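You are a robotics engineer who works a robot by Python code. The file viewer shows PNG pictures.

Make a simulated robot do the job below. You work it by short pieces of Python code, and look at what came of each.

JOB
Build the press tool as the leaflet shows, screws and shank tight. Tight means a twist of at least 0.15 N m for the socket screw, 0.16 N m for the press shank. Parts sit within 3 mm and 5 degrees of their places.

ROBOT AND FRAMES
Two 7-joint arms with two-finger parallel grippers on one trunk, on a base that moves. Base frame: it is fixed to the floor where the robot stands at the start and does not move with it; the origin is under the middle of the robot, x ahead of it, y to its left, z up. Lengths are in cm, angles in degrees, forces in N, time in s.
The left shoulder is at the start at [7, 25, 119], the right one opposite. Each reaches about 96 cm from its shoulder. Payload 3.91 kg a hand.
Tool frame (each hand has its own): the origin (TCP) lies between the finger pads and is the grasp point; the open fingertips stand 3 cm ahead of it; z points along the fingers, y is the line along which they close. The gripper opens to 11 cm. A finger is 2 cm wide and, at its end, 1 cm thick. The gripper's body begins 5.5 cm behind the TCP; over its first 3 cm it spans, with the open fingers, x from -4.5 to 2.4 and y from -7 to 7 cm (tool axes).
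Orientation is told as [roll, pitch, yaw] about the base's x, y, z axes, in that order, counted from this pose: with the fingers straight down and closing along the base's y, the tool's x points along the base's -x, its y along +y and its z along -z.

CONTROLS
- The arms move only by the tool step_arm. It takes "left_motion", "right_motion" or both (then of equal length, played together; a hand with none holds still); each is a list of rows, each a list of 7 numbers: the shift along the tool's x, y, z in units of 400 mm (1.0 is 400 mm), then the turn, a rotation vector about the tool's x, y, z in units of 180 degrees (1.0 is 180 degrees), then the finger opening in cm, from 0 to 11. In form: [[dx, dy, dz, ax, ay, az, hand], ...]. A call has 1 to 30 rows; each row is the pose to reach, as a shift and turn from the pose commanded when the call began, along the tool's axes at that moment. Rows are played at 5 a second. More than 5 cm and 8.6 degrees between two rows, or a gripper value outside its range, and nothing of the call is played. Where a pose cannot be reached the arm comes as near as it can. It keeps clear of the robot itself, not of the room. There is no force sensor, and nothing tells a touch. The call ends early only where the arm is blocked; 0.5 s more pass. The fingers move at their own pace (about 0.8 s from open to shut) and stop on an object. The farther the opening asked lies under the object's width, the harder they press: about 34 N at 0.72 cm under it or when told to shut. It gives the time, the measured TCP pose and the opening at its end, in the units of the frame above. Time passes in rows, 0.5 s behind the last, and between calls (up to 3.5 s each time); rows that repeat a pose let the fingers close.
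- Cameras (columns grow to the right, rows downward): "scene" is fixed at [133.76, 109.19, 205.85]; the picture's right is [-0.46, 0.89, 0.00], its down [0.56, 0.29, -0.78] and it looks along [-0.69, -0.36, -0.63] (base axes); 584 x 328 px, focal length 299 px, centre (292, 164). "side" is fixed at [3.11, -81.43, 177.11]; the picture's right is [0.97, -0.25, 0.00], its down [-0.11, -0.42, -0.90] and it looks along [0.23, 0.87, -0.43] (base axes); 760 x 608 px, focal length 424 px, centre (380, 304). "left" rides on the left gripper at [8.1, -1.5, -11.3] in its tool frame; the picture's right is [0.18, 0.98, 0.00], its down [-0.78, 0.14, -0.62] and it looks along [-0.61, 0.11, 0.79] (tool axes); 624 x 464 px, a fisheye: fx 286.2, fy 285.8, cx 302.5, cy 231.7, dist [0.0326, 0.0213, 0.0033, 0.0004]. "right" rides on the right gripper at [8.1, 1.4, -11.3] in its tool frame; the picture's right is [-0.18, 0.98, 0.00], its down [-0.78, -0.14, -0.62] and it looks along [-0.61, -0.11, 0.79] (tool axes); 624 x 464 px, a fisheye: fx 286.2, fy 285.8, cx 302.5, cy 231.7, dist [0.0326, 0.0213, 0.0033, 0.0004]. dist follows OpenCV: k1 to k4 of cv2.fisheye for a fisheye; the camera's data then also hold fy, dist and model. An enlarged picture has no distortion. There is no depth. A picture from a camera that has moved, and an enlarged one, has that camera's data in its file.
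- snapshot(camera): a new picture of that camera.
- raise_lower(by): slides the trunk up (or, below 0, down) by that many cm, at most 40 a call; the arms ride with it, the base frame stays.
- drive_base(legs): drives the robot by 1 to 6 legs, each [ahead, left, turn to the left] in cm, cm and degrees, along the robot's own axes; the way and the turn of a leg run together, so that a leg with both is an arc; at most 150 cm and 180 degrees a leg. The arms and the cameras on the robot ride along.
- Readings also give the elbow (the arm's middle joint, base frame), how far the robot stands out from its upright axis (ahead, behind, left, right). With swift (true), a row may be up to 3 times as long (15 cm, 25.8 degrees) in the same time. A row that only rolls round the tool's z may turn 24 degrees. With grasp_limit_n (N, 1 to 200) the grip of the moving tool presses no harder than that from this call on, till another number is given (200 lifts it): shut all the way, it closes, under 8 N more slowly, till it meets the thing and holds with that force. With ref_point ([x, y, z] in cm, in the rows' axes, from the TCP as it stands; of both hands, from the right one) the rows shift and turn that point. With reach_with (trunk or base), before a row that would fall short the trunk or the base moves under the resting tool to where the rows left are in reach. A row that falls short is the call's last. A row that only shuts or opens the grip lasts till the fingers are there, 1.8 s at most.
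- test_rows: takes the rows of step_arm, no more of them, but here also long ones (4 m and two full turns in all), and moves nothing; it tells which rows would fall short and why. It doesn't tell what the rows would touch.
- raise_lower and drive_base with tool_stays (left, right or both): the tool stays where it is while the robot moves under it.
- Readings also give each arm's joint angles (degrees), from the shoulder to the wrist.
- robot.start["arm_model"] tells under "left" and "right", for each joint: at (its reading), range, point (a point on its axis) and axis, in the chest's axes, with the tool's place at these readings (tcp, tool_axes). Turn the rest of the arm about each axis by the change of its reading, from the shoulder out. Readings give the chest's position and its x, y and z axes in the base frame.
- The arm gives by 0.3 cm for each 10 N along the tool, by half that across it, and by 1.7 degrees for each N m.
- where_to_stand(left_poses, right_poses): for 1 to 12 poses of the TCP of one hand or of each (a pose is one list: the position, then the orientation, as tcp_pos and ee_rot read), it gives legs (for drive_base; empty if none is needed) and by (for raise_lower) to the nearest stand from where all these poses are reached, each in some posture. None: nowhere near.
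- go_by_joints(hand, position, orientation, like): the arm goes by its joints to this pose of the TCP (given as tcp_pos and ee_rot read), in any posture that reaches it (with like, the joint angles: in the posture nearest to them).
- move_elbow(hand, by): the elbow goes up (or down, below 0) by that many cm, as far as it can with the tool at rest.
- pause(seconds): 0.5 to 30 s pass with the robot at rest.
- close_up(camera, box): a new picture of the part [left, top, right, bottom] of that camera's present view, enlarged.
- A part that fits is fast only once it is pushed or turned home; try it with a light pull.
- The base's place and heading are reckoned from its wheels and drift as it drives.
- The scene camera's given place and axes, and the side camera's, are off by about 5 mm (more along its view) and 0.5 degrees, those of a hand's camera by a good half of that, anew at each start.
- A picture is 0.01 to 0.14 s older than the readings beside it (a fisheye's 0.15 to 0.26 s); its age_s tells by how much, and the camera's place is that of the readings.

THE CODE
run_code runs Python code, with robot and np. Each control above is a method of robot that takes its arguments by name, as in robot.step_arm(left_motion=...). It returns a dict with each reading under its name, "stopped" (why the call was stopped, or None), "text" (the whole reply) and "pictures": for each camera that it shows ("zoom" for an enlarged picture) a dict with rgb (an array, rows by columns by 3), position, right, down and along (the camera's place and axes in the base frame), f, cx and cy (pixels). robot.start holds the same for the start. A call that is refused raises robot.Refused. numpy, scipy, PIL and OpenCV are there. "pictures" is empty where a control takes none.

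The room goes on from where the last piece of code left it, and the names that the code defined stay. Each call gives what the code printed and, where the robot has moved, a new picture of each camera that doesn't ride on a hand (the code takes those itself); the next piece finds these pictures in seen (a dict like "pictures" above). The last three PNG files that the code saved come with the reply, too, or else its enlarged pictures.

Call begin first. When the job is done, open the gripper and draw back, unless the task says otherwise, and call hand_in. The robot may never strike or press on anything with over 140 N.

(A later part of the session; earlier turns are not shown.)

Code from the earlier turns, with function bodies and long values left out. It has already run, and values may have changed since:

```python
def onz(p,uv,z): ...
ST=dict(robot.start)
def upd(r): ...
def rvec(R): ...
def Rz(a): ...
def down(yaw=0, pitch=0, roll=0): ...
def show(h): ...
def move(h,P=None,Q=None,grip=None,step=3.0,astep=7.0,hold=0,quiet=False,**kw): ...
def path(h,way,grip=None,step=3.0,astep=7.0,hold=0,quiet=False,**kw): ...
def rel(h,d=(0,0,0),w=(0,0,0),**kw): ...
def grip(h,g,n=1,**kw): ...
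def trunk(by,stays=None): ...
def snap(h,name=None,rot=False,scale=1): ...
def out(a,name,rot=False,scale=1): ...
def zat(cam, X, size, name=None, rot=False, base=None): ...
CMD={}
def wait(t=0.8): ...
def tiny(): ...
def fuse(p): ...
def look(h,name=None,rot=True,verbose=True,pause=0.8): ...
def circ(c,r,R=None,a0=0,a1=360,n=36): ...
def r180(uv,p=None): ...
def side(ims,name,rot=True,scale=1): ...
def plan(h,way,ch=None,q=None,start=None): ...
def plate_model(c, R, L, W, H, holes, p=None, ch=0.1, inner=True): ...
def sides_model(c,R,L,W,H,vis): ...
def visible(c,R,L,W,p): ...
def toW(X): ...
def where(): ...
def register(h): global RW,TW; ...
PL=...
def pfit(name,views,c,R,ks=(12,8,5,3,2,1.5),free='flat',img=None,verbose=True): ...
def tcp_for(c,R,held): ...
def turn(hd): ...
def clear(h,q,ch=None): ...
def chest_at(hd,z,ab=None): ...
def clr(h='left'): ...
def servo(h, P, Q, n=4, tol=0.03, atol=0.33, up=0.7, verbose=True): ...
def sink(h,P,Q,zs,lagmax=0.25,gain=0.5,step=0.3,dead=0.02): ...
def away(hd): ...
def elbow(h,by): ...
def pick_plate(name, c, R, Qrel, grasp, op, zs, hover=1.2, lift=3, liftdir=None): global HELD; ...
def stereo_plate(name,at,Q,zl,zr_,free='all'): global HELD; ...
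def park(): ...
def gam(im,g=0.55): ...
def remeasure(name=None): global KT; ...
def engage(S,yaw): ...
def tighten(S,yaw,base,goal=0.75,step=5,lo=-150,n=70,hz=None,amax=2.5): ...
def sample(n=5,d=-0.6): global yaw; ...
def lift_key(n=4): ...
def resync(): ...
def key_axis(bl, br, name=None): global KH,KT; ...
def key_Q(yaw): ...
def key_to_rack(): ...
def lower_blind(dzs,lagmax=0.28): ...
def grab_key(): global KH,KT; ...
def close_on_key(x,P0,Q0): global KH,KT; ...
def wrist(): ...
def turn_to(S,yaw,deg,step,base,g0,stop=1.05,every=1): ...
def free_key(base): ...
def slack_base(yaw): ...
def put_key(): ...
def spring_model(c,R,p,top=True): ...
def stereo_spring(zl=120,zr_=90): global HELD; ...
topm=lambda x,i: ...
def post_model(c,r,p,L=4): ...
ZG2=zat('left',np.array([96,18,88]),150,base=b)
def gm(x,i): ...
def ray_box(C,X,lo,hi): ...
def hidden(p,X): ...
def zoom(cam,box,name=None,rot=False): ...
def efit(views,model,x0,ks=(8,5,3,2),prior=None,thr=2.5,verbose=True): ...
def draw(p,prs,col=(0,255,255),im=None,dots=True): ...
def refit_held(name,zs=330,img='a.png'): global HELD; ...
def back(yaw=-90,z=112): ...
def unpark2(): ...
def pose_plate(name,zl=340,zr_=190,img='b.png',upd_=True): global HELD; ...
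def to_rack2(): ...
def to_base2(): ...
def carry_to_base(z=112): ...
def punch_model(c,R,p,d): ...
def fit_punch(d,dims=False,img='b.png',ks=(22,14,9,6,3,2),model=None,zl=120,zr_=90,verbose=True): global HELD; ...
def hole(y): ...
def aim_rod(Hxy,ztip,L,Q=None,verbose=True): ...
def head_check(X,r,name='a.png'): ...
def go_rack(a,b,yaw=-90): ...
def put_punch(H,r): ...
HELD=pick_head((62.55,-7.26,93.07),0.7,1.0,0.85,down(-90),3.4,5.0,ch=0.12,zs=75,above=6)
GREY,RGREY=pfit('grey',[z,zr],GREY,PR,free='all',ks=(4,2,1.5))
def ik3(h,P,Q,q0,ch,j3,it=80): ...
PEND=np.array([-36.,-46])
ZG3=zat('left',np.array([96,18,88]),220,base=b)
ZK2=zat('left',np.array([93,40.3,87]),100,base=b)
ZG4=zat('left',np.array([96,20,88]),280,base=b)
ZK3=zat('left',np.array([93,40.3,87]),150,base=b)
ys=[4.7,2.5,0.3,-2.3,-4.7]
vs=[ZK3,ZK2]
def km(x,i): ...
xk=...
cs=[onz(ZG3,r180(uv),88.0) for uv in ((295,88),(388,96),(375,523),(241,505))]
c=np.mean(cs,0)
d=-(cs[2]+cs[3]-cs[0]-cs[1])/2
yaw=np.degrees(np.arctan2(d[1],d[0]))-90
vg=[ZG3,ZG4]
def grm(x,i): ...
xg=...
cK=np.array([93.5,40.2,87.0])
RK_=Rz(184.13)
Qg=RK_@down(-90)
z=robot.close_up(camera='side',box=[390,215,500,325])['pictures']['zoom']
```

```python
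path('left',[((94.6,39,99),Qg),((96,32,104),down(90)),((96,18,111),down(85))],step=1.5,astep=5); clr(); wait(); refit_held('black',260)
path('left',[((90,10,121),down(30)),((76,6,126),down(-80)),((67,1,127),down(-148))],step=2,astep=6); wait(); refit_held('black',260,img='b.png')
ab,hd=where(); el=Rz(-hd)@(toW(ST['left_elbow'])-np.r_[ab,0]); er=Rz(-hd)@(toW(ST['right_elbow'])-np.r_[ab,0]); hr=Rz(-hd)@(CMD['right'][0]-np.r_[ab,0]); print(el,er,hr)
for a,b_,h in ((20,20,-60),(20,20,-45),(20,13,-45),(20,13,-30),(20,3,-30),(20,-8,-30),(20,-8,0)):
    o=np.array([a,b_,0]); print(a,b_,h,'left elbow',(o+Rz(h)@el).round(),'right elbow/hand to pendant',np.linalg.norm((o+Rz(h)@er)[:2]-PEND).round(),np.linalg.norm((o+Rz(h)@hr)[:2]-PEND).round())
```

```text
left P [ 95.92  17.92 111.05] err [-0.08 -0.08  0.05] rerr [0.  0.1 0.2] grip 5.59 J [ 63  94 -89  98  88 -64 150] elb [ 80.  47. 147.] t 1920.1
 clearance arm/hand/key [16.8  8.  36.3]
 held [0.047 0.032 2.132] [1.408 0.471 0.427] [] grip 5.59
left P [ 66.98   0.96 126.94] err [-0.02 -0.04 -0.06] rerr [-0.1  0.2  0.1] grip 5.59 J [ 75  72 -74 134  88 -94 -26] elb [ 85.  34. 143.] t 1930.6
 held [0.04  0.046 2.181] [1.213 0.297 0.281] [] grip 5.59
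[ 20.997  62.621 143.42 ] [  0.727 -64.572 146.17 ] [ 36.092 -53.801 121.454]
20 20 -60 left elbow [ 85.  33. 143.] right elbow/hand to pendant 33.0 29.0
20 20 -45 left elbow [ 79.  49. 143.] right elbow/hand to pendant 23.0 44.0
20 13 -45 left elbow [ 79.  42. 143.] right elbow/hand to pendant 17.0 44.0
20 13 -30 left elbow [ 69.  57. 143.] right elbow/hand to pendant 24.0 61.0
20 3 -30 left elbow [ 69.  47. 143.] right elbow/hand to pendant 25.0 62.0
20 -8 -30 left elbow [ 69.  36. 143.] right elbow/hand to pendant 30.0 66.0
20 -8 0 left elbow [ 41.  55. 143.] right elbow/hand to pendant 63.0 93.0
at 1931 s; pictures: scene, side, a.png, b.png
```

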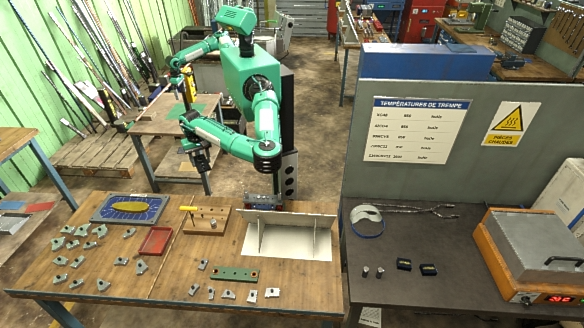

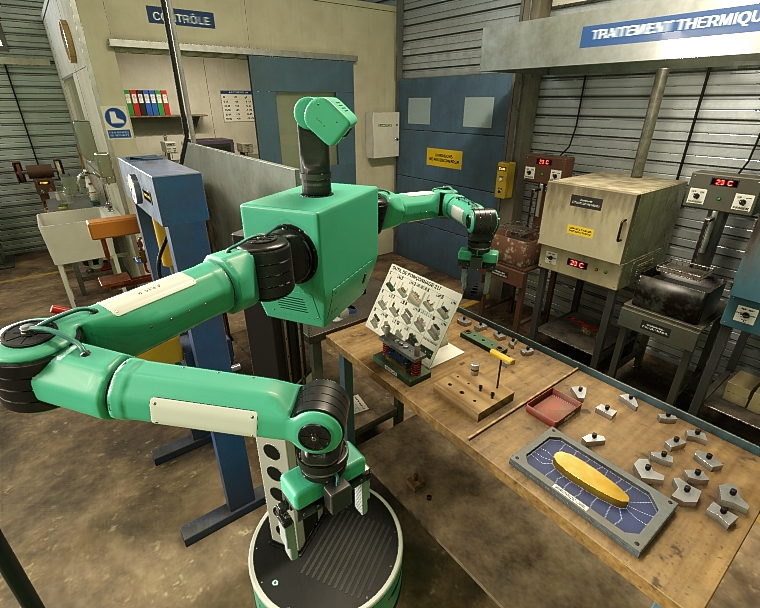

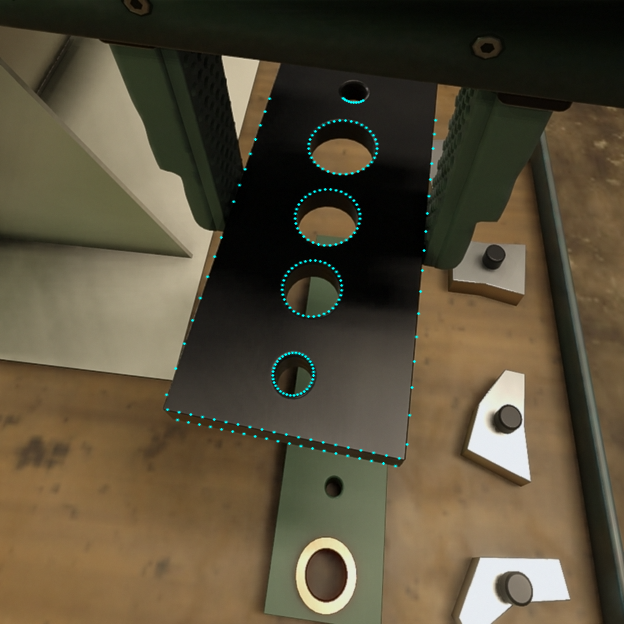

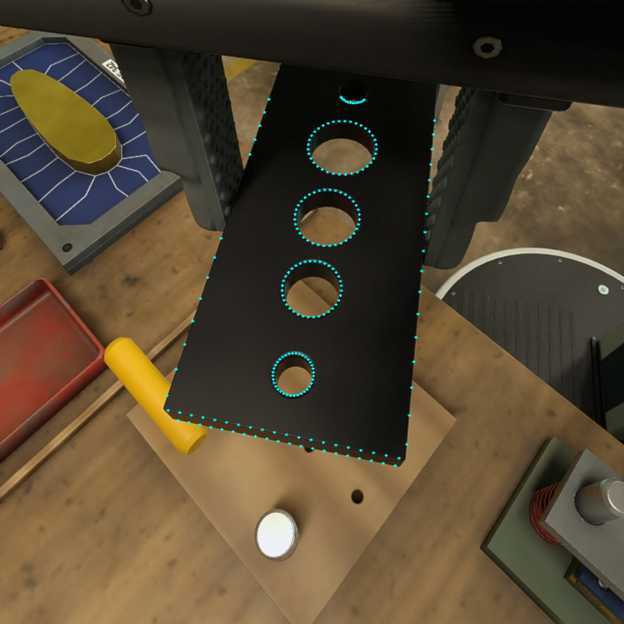

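```python
def goto(a,b,hd):
    (a0,b0),h0=where(); d=Rz(-h0)@[a-a0,b-b0,0]; legs=[]
    if np.linalg.norm(d)>1.0: legs.append([float(d[0]),float(d[1]),0])
    if abs(hd-h0)>0.7: legs.append([0,0,float(hd-h0)])
    r=upd(robot.drive_base(legs=legs)); st=r.get('stopped'); wait(0.8)
    for h in('left','right'): CMD[h]=fuse(snap(h))
    print('base at',*where())
    if st: raise RuntimeError('base stopped: '+str(st))
turn(-42); goto(19.8,15,-35); goto(19.8,9,-27); goto(20,-8,-0.6)
trunk(-7.5); move('left',(59,25.3,108),down(-90),step=2,quiet=True); register('left'); show('left'); print(where())
```

```text
base at [19.889 20.899] -41.95377932431368
base at [19.882 15.133] -35.15377932431368
base at [20.112  8.983] -27.25377932431368
base at [20.032 -7.668] -0.953779324313679
left P [ 60.63  22.53 119.49] err [-0.13  0.13  0.02] rerr [0.  0.1 0. ] grip 5.59 J [ 75  72 -74 134  88 -94 -26] elb [ 41.  54. 136.] t 1944.9
right P [ 55.13 -62.19 113.95] err [0.01 0.06 0.03] rerr [ 0.1  0.  -0. ] grip 11.0 J [  91  102 -100  122  -96   82 -130] elb [ 20. -73. 139.] t 1944.9
 located left 266 marks, px 0.04 shift [-0.49  0.16 -0.02 -0.02  0.45 -0.43]
registered [-0.38  0.17 -0.01] [0.   0.   0.62]
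left P [ 58.55  25.39 108.05] err [-0.07 -0.08  0.05] rerr [-0.1 -0.1 -0.1] grip 5.59 J [ 62  77 -82 133  72 -80 -32] elb [ 37.  55. 134.] t 1947.4
(array([20.011, -7.917]), np.float64(-0.3344665731447627))
at 1947 s; pictures: scene, side, 5804_zoom.png
```

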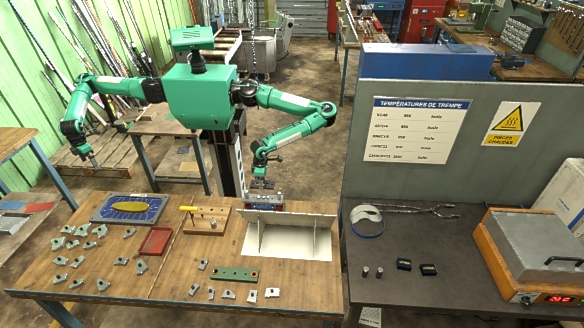

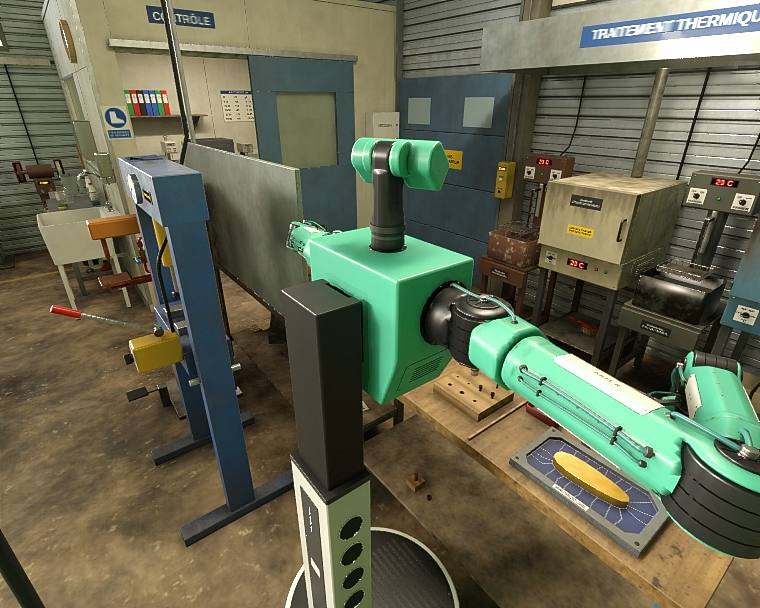

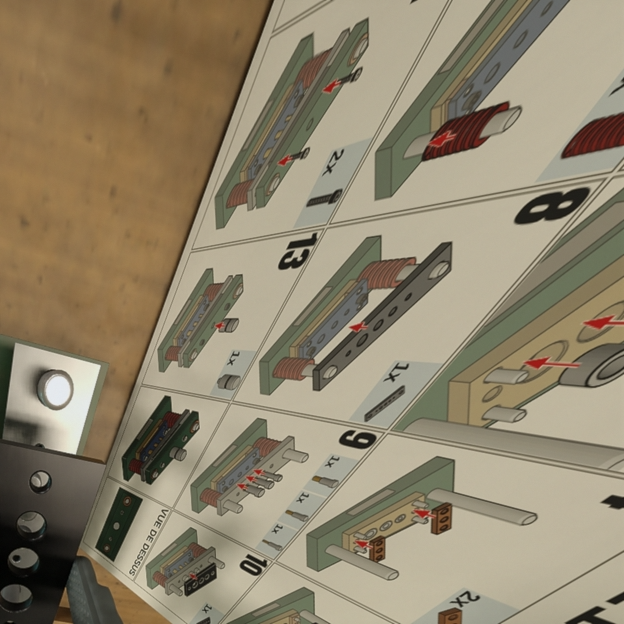

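```python
unpark2(); HELD=(HELD[0],down(-90).T)
stereo_plate('black',(58.9,25.25,102.5),down(-90),260,130); print(rvec(HELD[1]@down(-90)))
PC=np.array([58.88,25.232,0]); PR=Rz(-0.15)
Pt,Qt=tcp_for(PC+[0,0,98.65],PR,HELD); servo('left',Pt,Qt); c,R,bl,br=pose_plate('black',260,130,img='a.png')
```

```text
right P [ 49.05   4.12 108.18] err [0.05 0.12 0.18] rerr [ 0.3  0.  -0.2] grip 11.0 J [  78    4 -113  132 -154   74  -96] elb [ 66. -34. 130.] t 1953.3
 efit [-0.019 -0.002  0.015 -0.052  0.507 -0.103] inl 386 / 478 med 0.45
  black [ 58.822  25.345 100.441] [ 0.2   0.46 -0.02]
 held [0.038 0.027 2.166]
[ 0.507 -0.051  0.105]
  servo err [ 0.044 -0.113 -1.791] [-0.2  -0.47 -0.13]
  servo err [ 0.003 -0.066  0.161] [-0.16 -0.02 -0.13]
  servo err [-0.078  0.026 -0.062] [-0.16 -0.04 -0.13]
  servo err [ 0.019  0.007 -0.018] [-0.16 -0.02 -0.13]
 plate off [-0.008  0.01  98.685] rot [ 0.13 -0.01  0.18] held [0.038 0.025 2.156]
at 1962 s; pictures: scene, side, b.png, a.png
```

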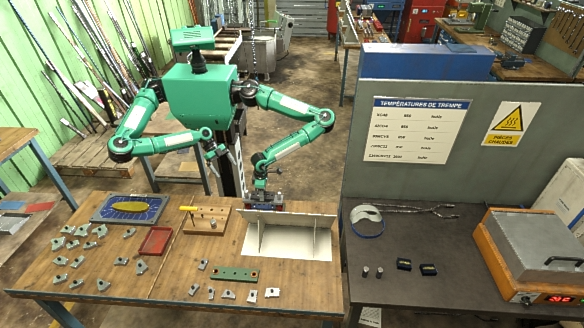

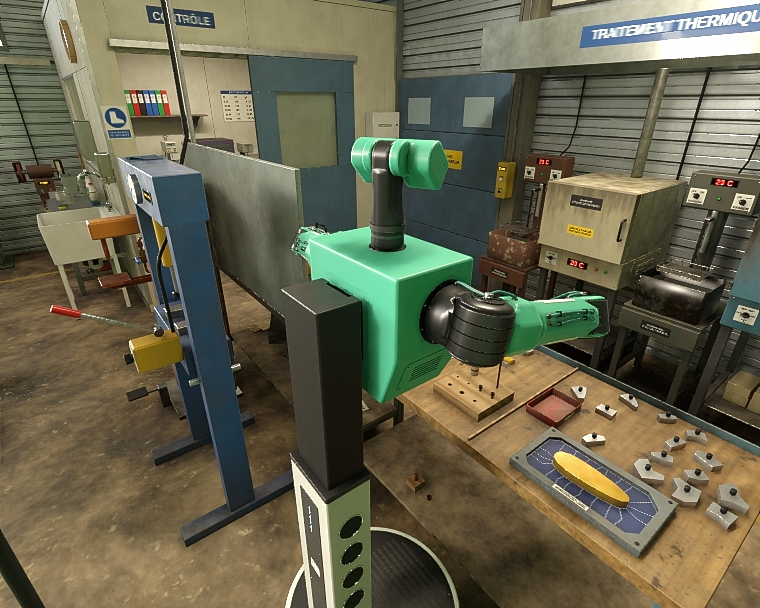

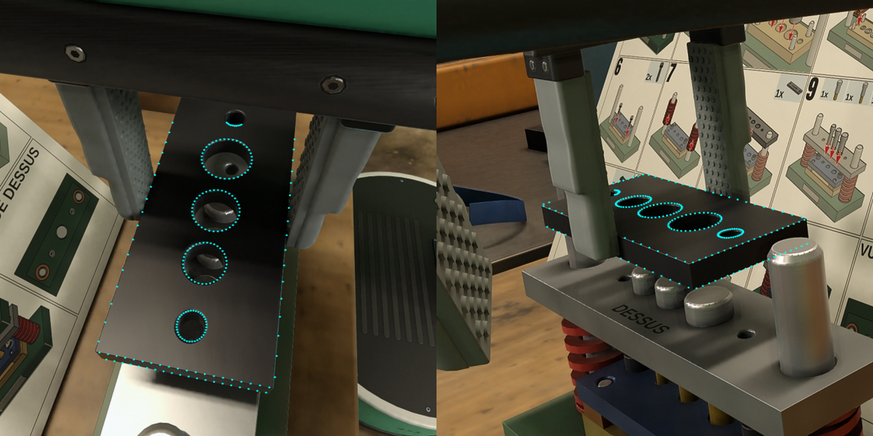

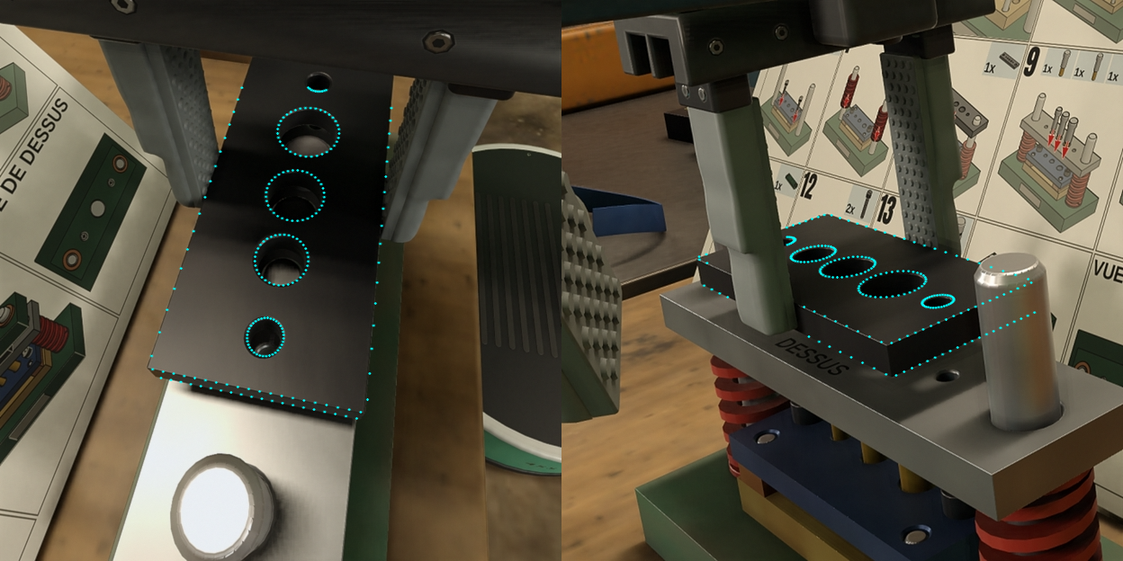

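```python
Pt,Qt=tcp_for(PC+[0,0,98.65],PR,HELD); dz=Pt[2]-98.65
b=sink('left',Pt,Qt,np.array([98.3,98.05,97.8,97.5,97.25,97.05])+dz,lagmax=0.16,step=0.15)
c,R,bl,br=pose_plate('black',260,130,img='a.png')
```

```text
z 100.46 lag -0.01 xy [-0.026  0.004] rot [ 0.11 -0.02  0.18] grip 5.59
  z 100.21 lag -0.03 xy [0.026 0.013] rot [ 0.12 -0.02  0.18] grip 5.59
  z 99.96 lag 0.00 xy [-0.047  0.02 ] rot [ 0.12 -0.01  0.18] grip 5.59
  z 99.66 lag -0.05 xy [0.018 0.031] rot [ 0.13 -0.01  0.18] grip 5.59
  z 99.41 lag 0.03 xy [0.021 0.026] rot [0.12 0.19 0.13] grip 5.59
  z 99.21 lag 0.22 xy [-0.001  0.023] rot [0.12 0.2  0.16] grip 5.59
  lagging: stop
 plate off [-0.02   0.023 97.24 ] rot [ 0.09 -0.59  0.1 ] held [0.033 0.017 2.185]
at 1971 s; pictures: scene, side, a.png
```

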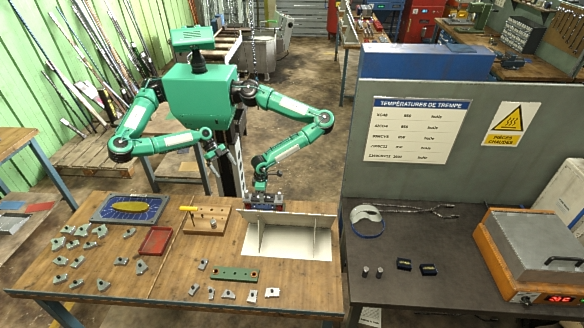

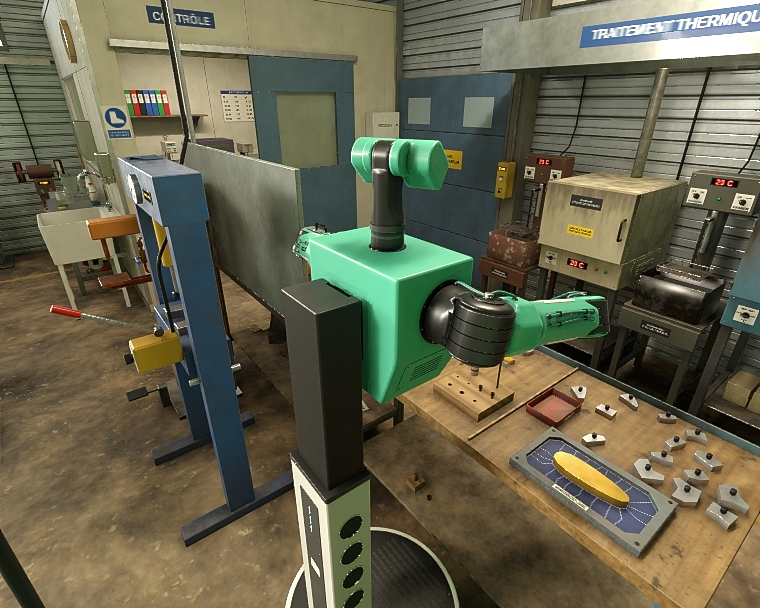

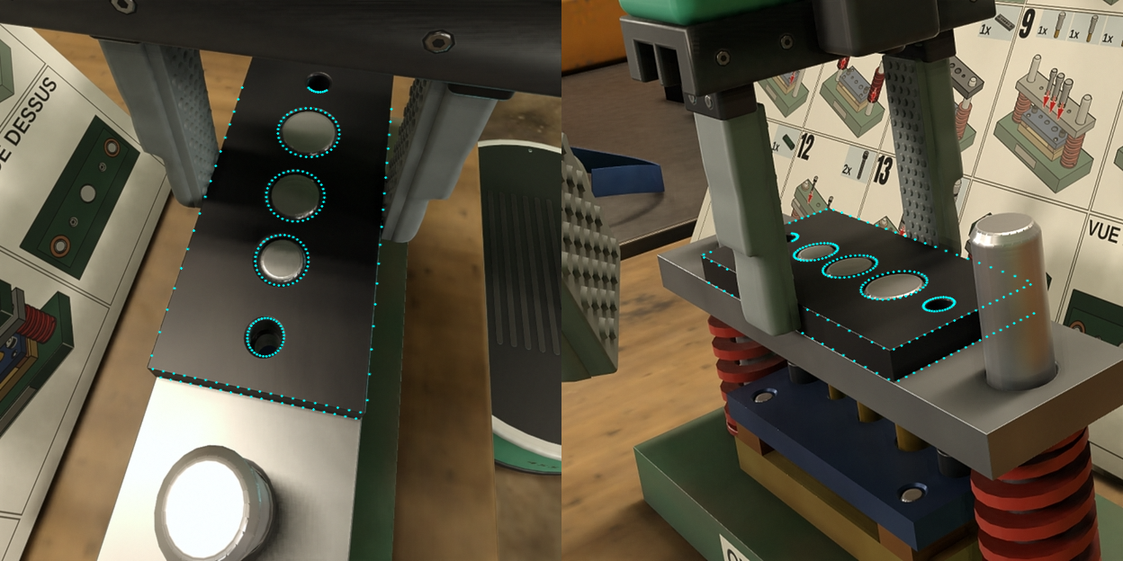

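```python
grip('left',7.6,quiet=True); wait(0.5); rel('left',(0,0,4),step=0.8,quiet=True); move('left',(59,22,106),down(-90),step=1.5,quiet=True)
bl=look('left',verbose=False); br=look('right',pause=0,verbose=False); z=zat('left',c,220,base=bl); zr=zat('right',c,150,base=br)
BLACK,RBLACK=pfit('black',[z,zr],c,PR,free='flat',ks=(6,4,2,1.5),img='a.png')
z=zat('left',c,300,base=bl); zr=zat('right',c,190,base=br); GREY,RGREY=pfit('grey',[z,zr],GREY,PR,free='flat',ks=(4,2,1.5))
z1=zat('left',hole(4.7)+[0,0,97],45,base=bl); out(gam(z1,.6),'b.png',rot=True,scale=.6)
# green plate refit
def grm(x,i):
    c=x[:3]+(np.r_[x[13:16]] if i else 0); R=Rz(x[3]); w=lambda *v:c+R@np.array(v,float)
    return plate_model(c,R,10.2,2.8,2,[(0,4.7,x[4]),(0,-4.7,x[4]),(0,0,x[5])])+[circ(w(0,8.4,x[6]),x[7],R),circ(w(0,8.4,x[6]),x[8],R),circ(w(0,-8.4,x[6]),x[9],R),circ(w(0,-8.4,x[6]),x[10],R)]
xg=efit(vg,grm,[96.933,17.878,88.08,-.98,.46,.65,.2,1.5,.95,1.5,1.05,0,0,0,0,0],ks=(4,3,2,1.5),prior=[1,1,1,3]+[.1]*9+[.08]*3)
side([draw(p,grm(xg,i)) for i,p in enumerate(vg)],'c.png')
```

```text
efit [ 0.028  0.02  -0.005  0.022] inl 422 / 560 med 0.37
  black [58.888 25.275 97.235] [ 0.    0.   -0.13]
 efit [-0.    -0.006  0.005 -0.079] inl 292 / 704 med 0.55
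  grey [58.883 25.224 96.225] [ 0.    0.   -0.23]
 efit [96.94  17.828 88.222 -1.057  0.448  0.646  0.406  1.476  0.917  1.467  1.032  0.     0.     0.027  0.005  0.008] inl 552 / 664 med 0.24
at 1975 s; pictures: scene, side, a.png, b.png, c.png
```

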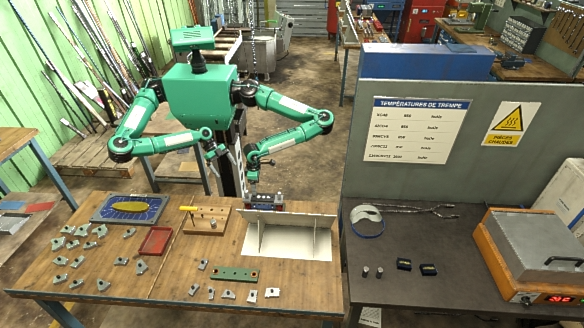

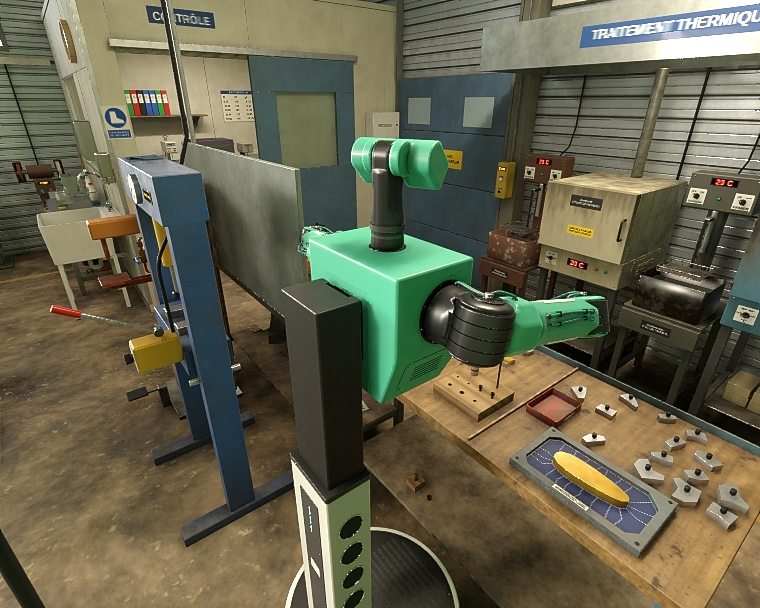

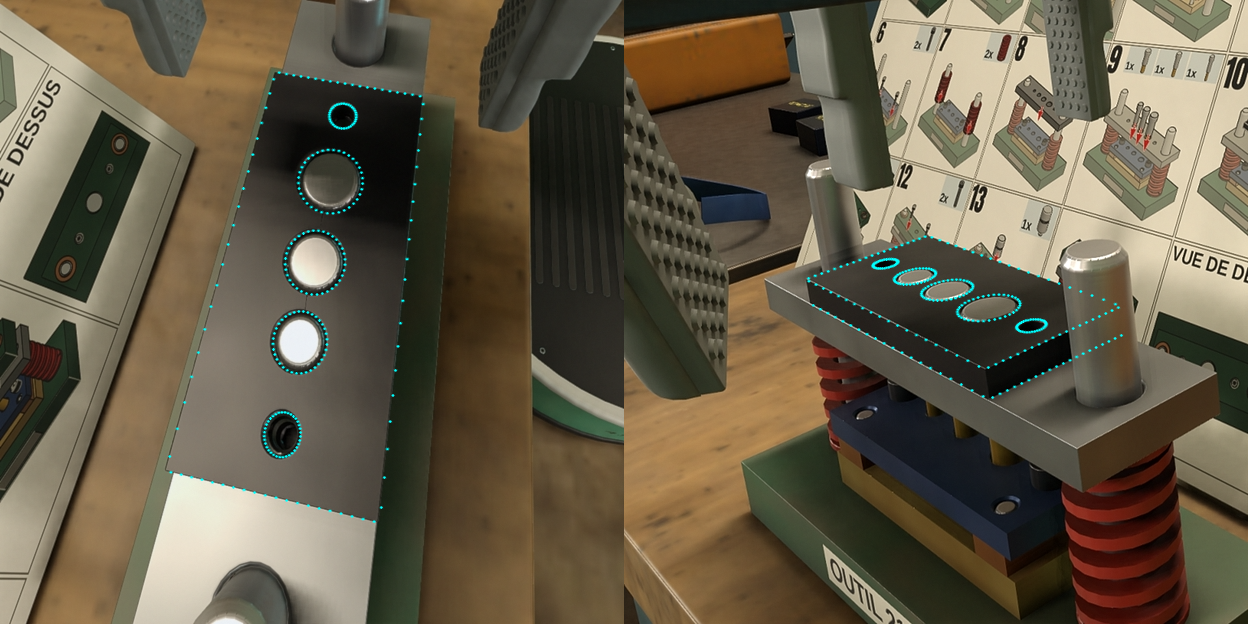

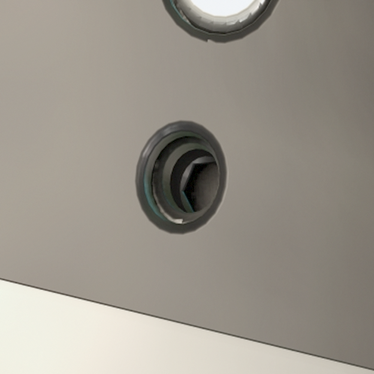

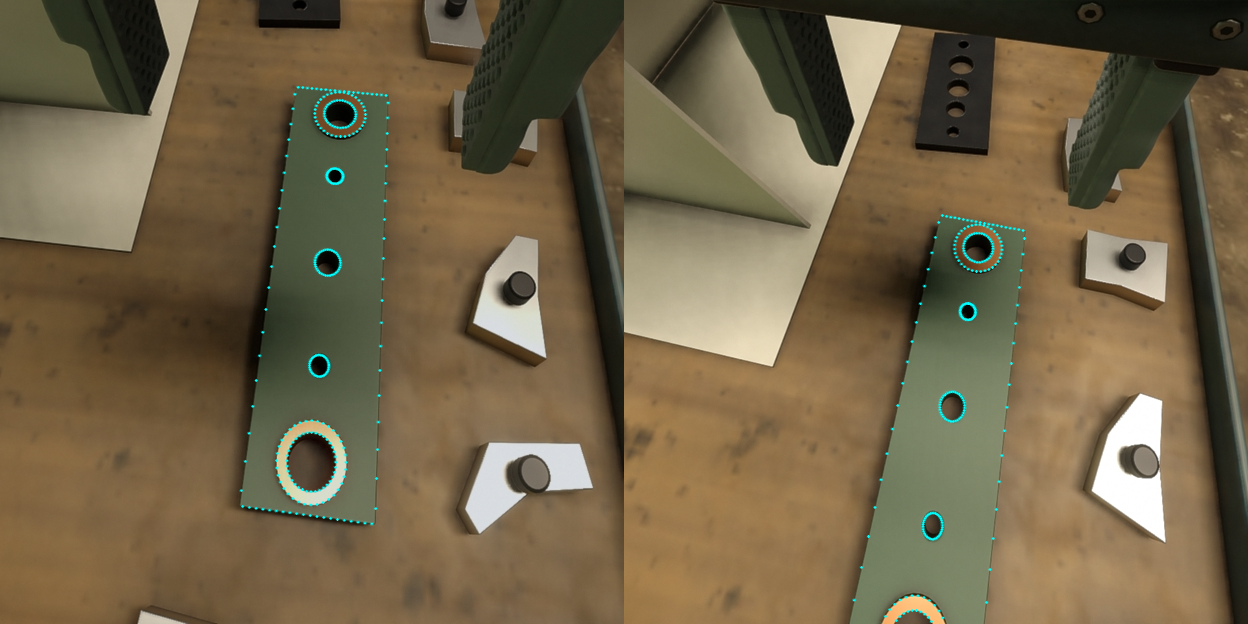

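```python
rel('left',(0,0,5),quiet=True); park()
for ab,hd in (((20,-8),-30),((20,-8),-38),((20,2),-32),((20,6),-35)):
    for z in (139,146):
        ch=chest_at(hd,z,np.array(ab,float)); q=np.array((70,60,-100,60,90,-50,-20.)); o=[]
        for j3 in (-100,-115,-130,-140):
            q,e,m,pts=ik3('left',(96.9,17.8,89.4),down(-91),q,ch,j3)
            if e<0.1 and m>3: o.append((np.round(clear('left',q,ch),1),q.round().astype(int),pts[3].round()))
        print(ab,hd,z,'pendant',np.linalg.norm((np.r_[ab,0]+Rz(hd)@er)[:2]-PEND).round()); [print('    ',t) for t in o[1:3]]
tiny()
```

```text
right P [ 56.01 -61.9  113.9 ] err [ 0.01  0.1  -0.1 ] rerr [ 0.2 -0.3  0.4] grip 11.0 J [  93  102 -101  122  -95   83 -130] elb [ 20. -73. 138.] t 1981.9
(20, -8) -30 139 pendant 30.0
     (array([ 2. , 13.1, 26.2]), array([  72,   63, -115,   67,  100,  -49,  -59]), array([ 72.,  31., 132.]))
     (array([ 3. , 13.1, 26.3]), array([  80,   61, -130,   67,  108,  -44,  -61]), array([ 73.,  30., 134.]))
(20, -8) -30 146 pendant 30.0
     (array([ 2.9, 13.1, 26.1]), array([  64,   56, -115,   56,  106,  -43,  -65]), array([ 73.,  27., 135.]))
     (array([ 3.8, 13.1, 26.2]), array([  71,   53, -130,   56,  118,  -39,  -68]), array([ 74.,  26., 137.]))
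(20, -8) -38 139 pendant 21.0
     (array([ 2.8, 13.1, 26.3]), array([  69,   75, -115,   72,  100,  -46,  -59]), array([ 73.,  30., 134.]))
     (array([ 3.5, 13.1, 26.3]), array([  80,   73, -130,   72,  106,  -42,  -60]), array([ 74.,  29., 135.]))
(20, -8) -38 146 pendant 21.0
     (array([ 3.9, 13.1, 26.3]), array([  60,   67, -115,   61,  109,  -39,  -65]), array([ 75.,  27., 137.]))
     (array([ 4.6, 13.1, 26.3]), array([  69,   64, -130,   61,  118,  -35,  -68]), array([ 76.,  25., 138.]))
(20, 2) -32 139 pendant 24.0
     (array([ 2.7, 13.1, 26.4]), array([  73,   58, -115,   70,   96,  -50,  -47]), array([ 75.,  36., 132.]))
     (array([ 3.8, 13.1, 26.4]), array([  81,   55, -130,   70,  104,  -45,  -49]), array([ 76.,  34., 134.]))
(20, 2) -32 146 pendant 24.0
     (array([ 3.5, 13.1, 26.4]), array([  65,   52, -115,   59,  101,  -45,  -52]), array([ 75.,  33., 135.]))
     (array([ 4.4, 13.1, 26.4]), array([  72,   49, -130,   59,  112,  -39,  -55]), array([ 76.,  30., 137.]))
(20, 6) -35 139 pendant 20.0
     (array([ 3.2, 13.1, 26.4]), array([  73,   59, -115,   72,   94,  -50,  -43]), array([ 76.,  38., 132.]))
     (array([ 4.3, 13.1, 26.4]), array([  82,   56, -130,   72,  103,  -44,  -44]), array([ 78.,  36., 135.]))
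(20, 6) -35 146 pendant 20.0
     (array([ 4. , 13.1, 26.4]), array([  66,   52, -115,   61,   99,  -44,  -48]), array([ 77.,  34., 135.]))
     (array([ 4.9, 13.1, 26.4]), array([  73,   49, -130,   61,  110,  -39,  -50]), array([ 78.,  32., 137.]))
at 1982 s; pictures: scene, side, a.png
```

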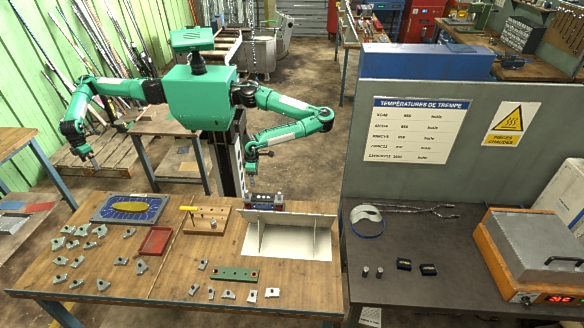

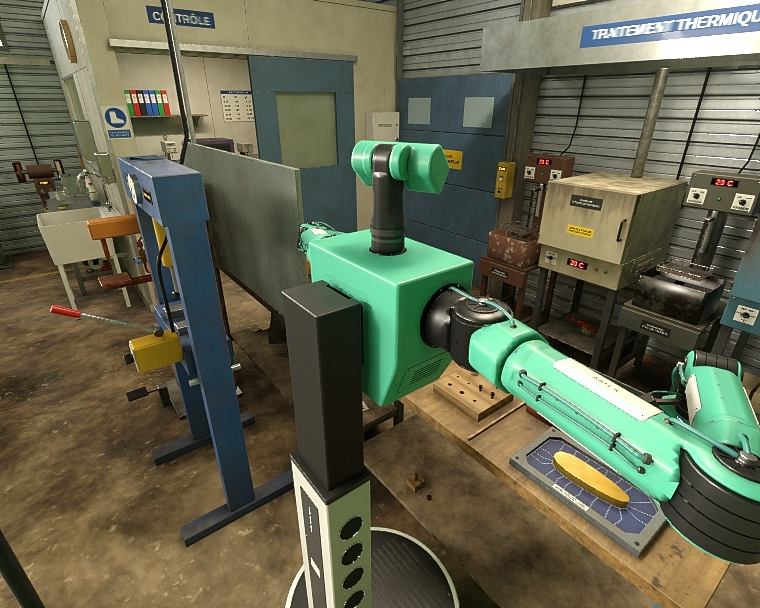

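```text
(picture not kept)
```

```python
away(-38); trunk(7)
way=[((86,2,124),down(-100)),((97,12,110),down(-91)),((97,16,101),down(-91))]
q=plan('left',way); print(clear('left',q))
path('left',way[:2],step=2.5,grip=7.6); elbow('left',4); clr(); wait()
b=snap('left','a.png',rot=True)
```

```text
base at [19.502 -8.203] -37.334466573144766
left P [ 70.17  -8.37 128.95] err [ 0.03  0.09 -0.  ] rerr [-0.  0.  0.] grip 7.6 J [ 77  71 -70 135  92 -98 -26] elb [ 75.  28. 142.] t 1988.4
right P [ 16.09 -72.79 120.93] err [-0.03  0.07 -0.11] rerr [-0.  0.  0.] grip 11.0 J [  94  102 -102  122  -95   83 -130] elb [-19. -60. 144.] t 1988.4
 plan left [ 86   2 124] J [ 71  84 -73 113  88 -89 -34] res 0.00 margin 14 elb [ 69.  35. 144.] wrist [ 86.   2. 143.]
 plan left [ 97  12 110] J [ 61  81 -81  86  87 -70 -49] res 0.00 margin 31 elb [ 70.  34. 142.] wrist [ 97.  12. 129.]
 plan left [ 97  16 101] J [ 53  79 -85  78  90 -58 -55] res 0.00 margin 51 elb [ 70.  33. 139.] wrist [ 97.  16. 120.]
(9.30182994986629, 7.982243354774398, 29.894114695801804)
left P [ 96.92  12.08 109.84] err [-0.08  0.08 -0.16] rerr [0.  0.  0.2] grip 7.6 J [ 58  82 -78  87  86 -70 -48] elb [ 70.  34. 142.] t 1992.3
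left P [ 97.02  11.93 110.04] err [ 0.02 -0.07  0.04] rerr [-0.  -0.1 -0. ] grip 7.6 J [  90   81 -116   86   92  -64  -48] elb [ 71.  33. 146.] t 1994.4
 clearance arm/hand/key [16.5  8.9 33.6]
at 1995 s; pictures: scene, side, a.png
```

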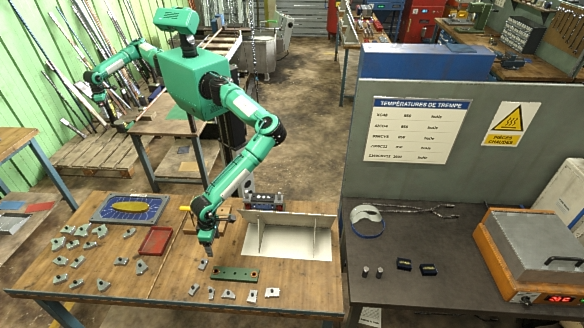

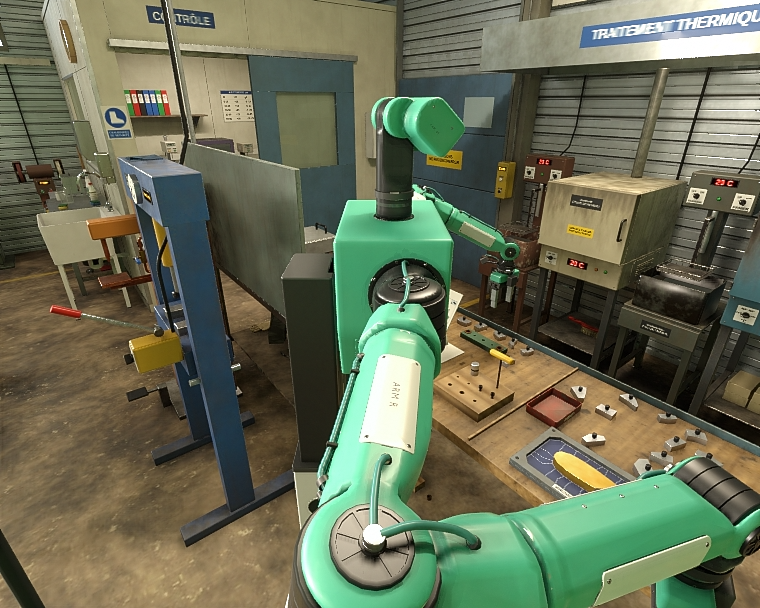

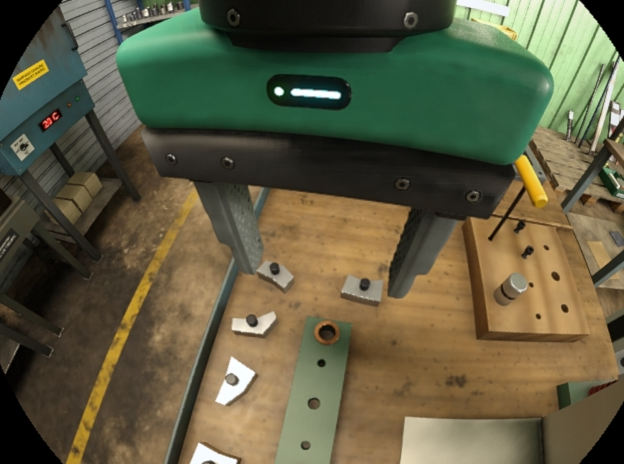

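```python
def pmodel(name,c,R,p,vis=None):
    d=PL[name]; return plate_model(c,R,d['L'],d['W'],d['H'],d['holes'])+sides_model(c,R,d['L'],d['W'],d['H'],visible(c,R,d['L'],d['W'],p) if vis is None else vis)+[circ(c+R@np.array([x,y,z]),r,R) for x,y,z,r in d.get('rings',[])]
PL['green']=dict(L=10.2,W=2.8,H=2.0,holes=[(0,4.7,.45),(0,-4.7,.45),(0,0,.648)],rings=[(0,8.4,.3,1.48),(0,8.4,.3,.925),(0,-8.4,.3,1.48),(0,-8.4,.3,1.03)])
cG=np.array([96.94,17.83,88.1]); RG=Rz(-1.06)
def g2(x,i):
    PL['green']['H']=x[4]; PL['green']['rings']=[(0,8.4,x[5],1.48),(0,8.4,x[5],.925),(0,-8.4,x[5],1.48),(0,-8.4,x[5],1.03)]
    return pmodel('green',x[:3],Rz(x[3]),ZG2,[2,3])
c0=np.mean([onz(ZG2,r180(uv),88.1) for uv in ((237,191),(605,257),(555,360),(155,284))],0); print(c0)
x=efit([ZG2],g2,[*c0,-1,2.0,.3],ks=(10,6,3,2,1.5),prior=[1,1,1,3,.5,.2]); im=draw(ZG2,g2(x,0))
move('left',(97,17,101),step=1.5,quiet=True); clr(); wait(); b=snap('left'); z=zat('left',cG,300,base=b)
cG,RG=pfit('green',[z],cG,RG,ks=(20,14,9,6,3,2)); side([im,draw(z,pmodel('green',cG,RG,z))],'a.png')
q=plan('left',[(cG+[0,0,1.3],RG@down(-90))]); print(clear('left',q))
```

```text
[96.927 17.977 88.1  ]
 efit [96.86  17.842 88.32  -1.11   2.14   0.394] inl 336 / 372 med 0.26
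 clearance arm/hand/key [10.1  7.7 30.4]
 efit [-0.133  0.282  0.028  0.193] inl 311 / 332 med 0.27
  green [96.807 18.112 88.128] [ 0.    0.   -0.87]
 plan left [96.8 18.1 89.4] J [  62   65 -118   60  112  -38  -67] res 0.00 margin 28 elb [ 75.  26. 137.] wrist [ 97.  18. 108.]
(3.864869185340975, 13.019434982805256, 26.36486349251775)
at 1998 s; pictures: scene, side, a.png
```

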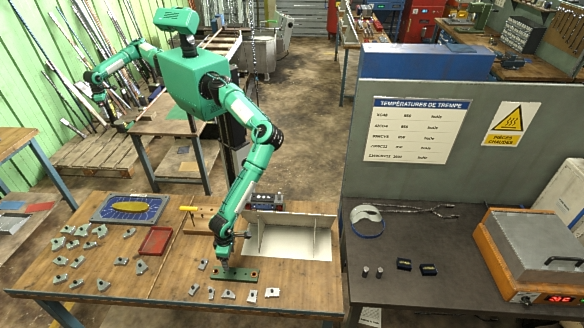

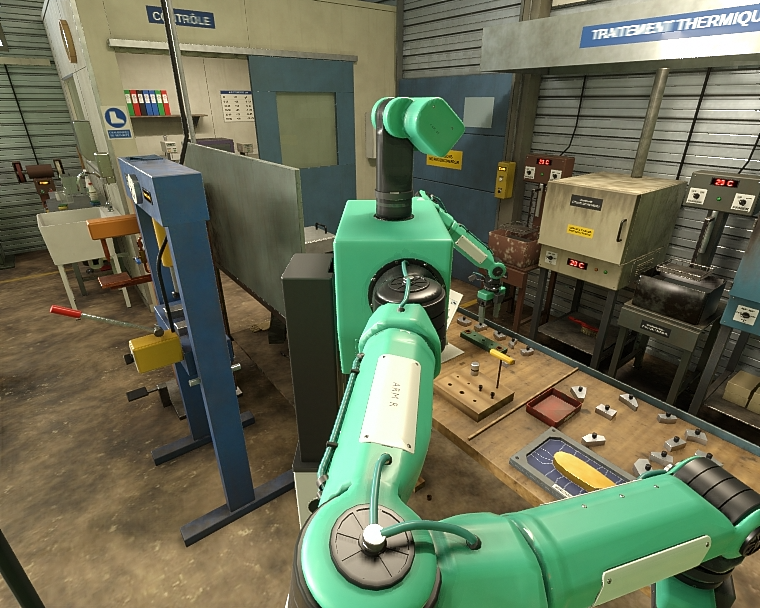

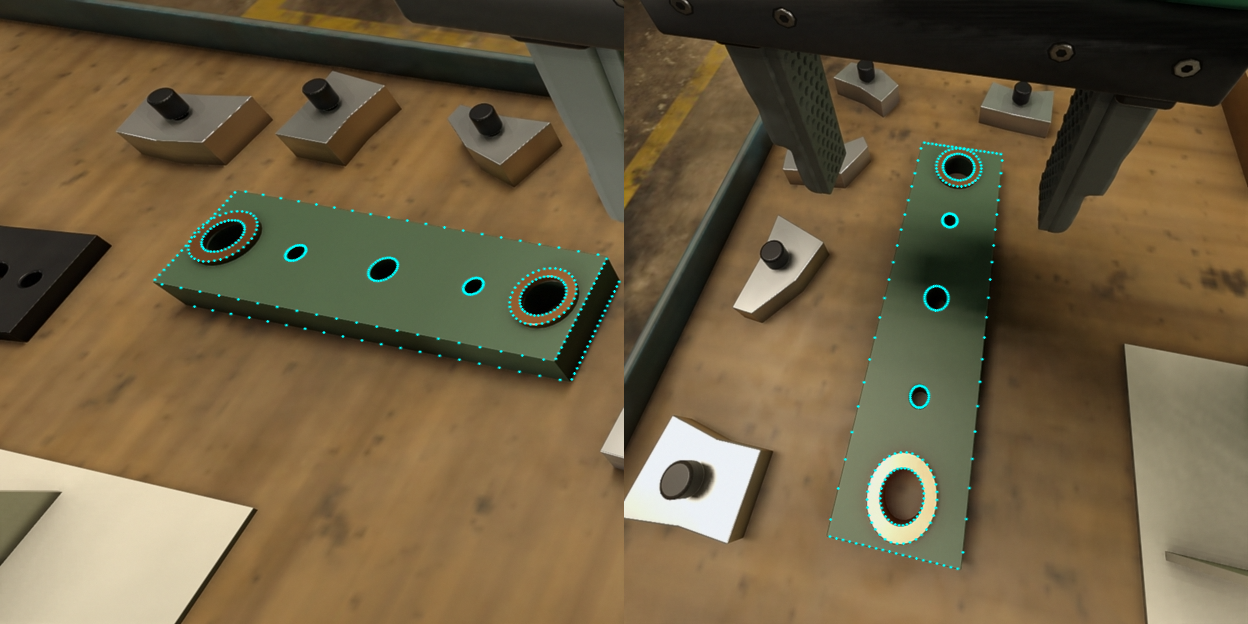

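```python
PL['green']['H']=2.18
elbow('left',1.5); move('left',cG+[0,0,6],RG@down(-90),step=1.2,quiet=True); clr()
pick_plate('green',cG,RG,down(-90),(0,0,-1.85),7.6,340,lift=3.5); show('left'); wait(3); refit_held('green',340,img='c.png')
```

```text
left P [ 97.02  17.06 100.95] err [ 0.02  0.06 -0.05] rerr [ 0.1 -0.   0.1] grip 7.6 J [  87   76 -130   77  101  -48  -56] elb [ 73.  31. 145.] t 1999.5
 clearance arm/hand/key [ 6.4 10.4 27.9]
 clearance arm/hand/key [ 5.5 11.3 27.4]
 efit [ 0.101  0.006  0.014 -0.005] inl 201 / 232 med 0.48
  green [96.908 18.119 88.142] [ 0.    0.   -0.87]
 to go [ 0.   -0.08 -3.16] [-0.03  0.03 -0.42]
 clearance arm/hand/key [ 3.8 12.7 26.3]
left P [96.74 17.99 89.41] err [-0.04 -0.2   0.2 ] rerr [ 0.1 -0.1  0. ] grip 5.58 J [  64   66 -122   61  112  -37  -66] elb [ 75.  26. 137.] t 2006.2
 efit [ 0.019  0.026  0.12  -0.321  1.675 -0.055] inl 121 / 190 med 0.3
  green [96.819 18.064 91.647] [-0.35  1.92 -1.  ]
 held [0.027 0.018 1.03 ] [-0.349  1.669 -0.056]
left P [96.78 18.   92.62] err [-0.01 -0.2  -0.09] rerr [0.  0.1 0.1] grip 5.58 J [  68   70 -120   67  106  -40  -62] elb [ 74.  28. 140.] t 2009.5
 held [0.013 0.038 1.16 ] [ 1.587  0.376 -0.054] [] grip 5.58
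at 2013 s; pictures: scene, side, b.png, a.png, c.png
```

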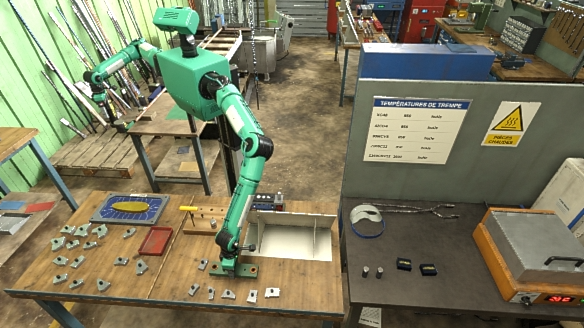

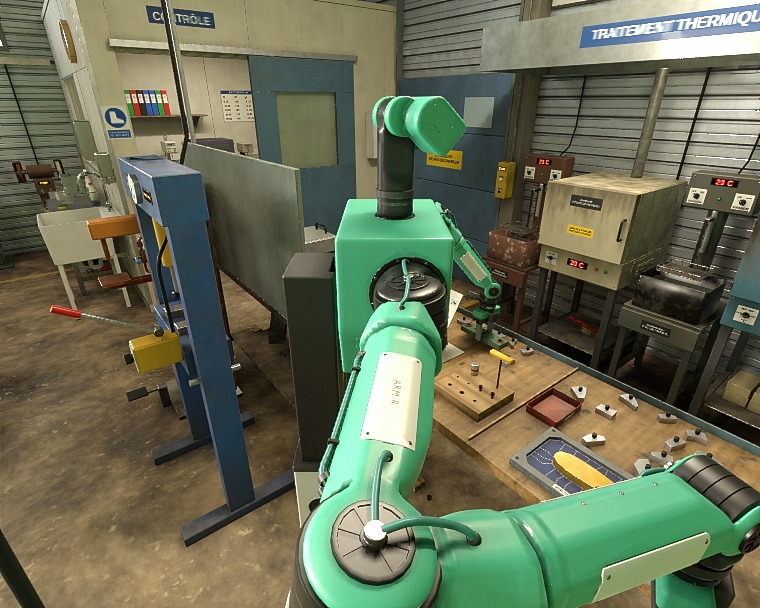

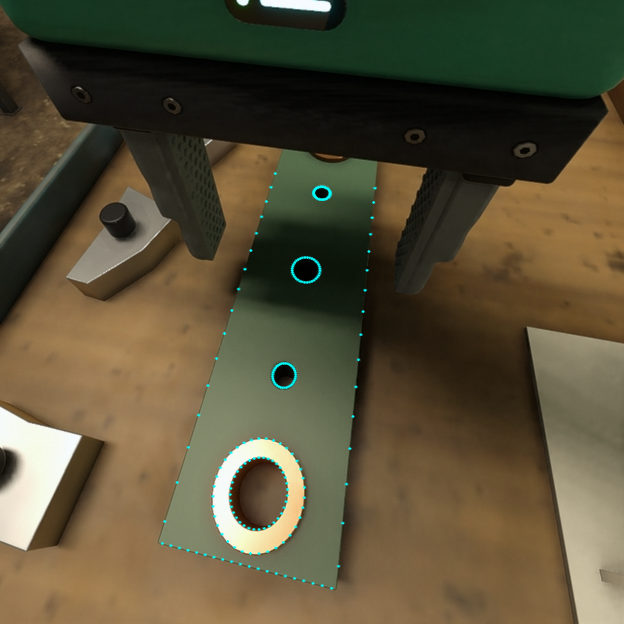

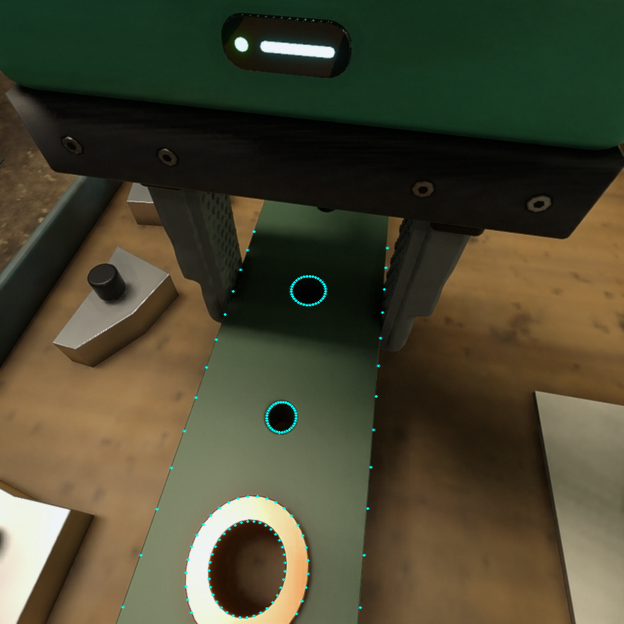

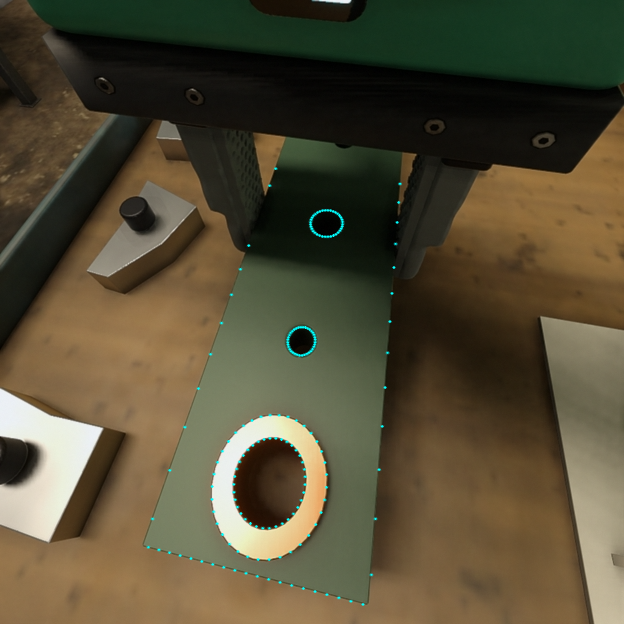

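```python
for i in range(3):
    wait(3); refit_held('green',340,img='c.png')
```

```text
held [0.013 0.048 1.172] [ 1.572  0.604 -0.182] [] grip 5.58
 held [0.014 0.05  1.18 ] [ 1.568  0.633 -0.192] [] grip 5.58
 held [0.014 0.05  1.185] [ 1.594  0.675 -0.19 ] [] grip 5.58
at 2022 s; pictures: scene, side, c.png
```

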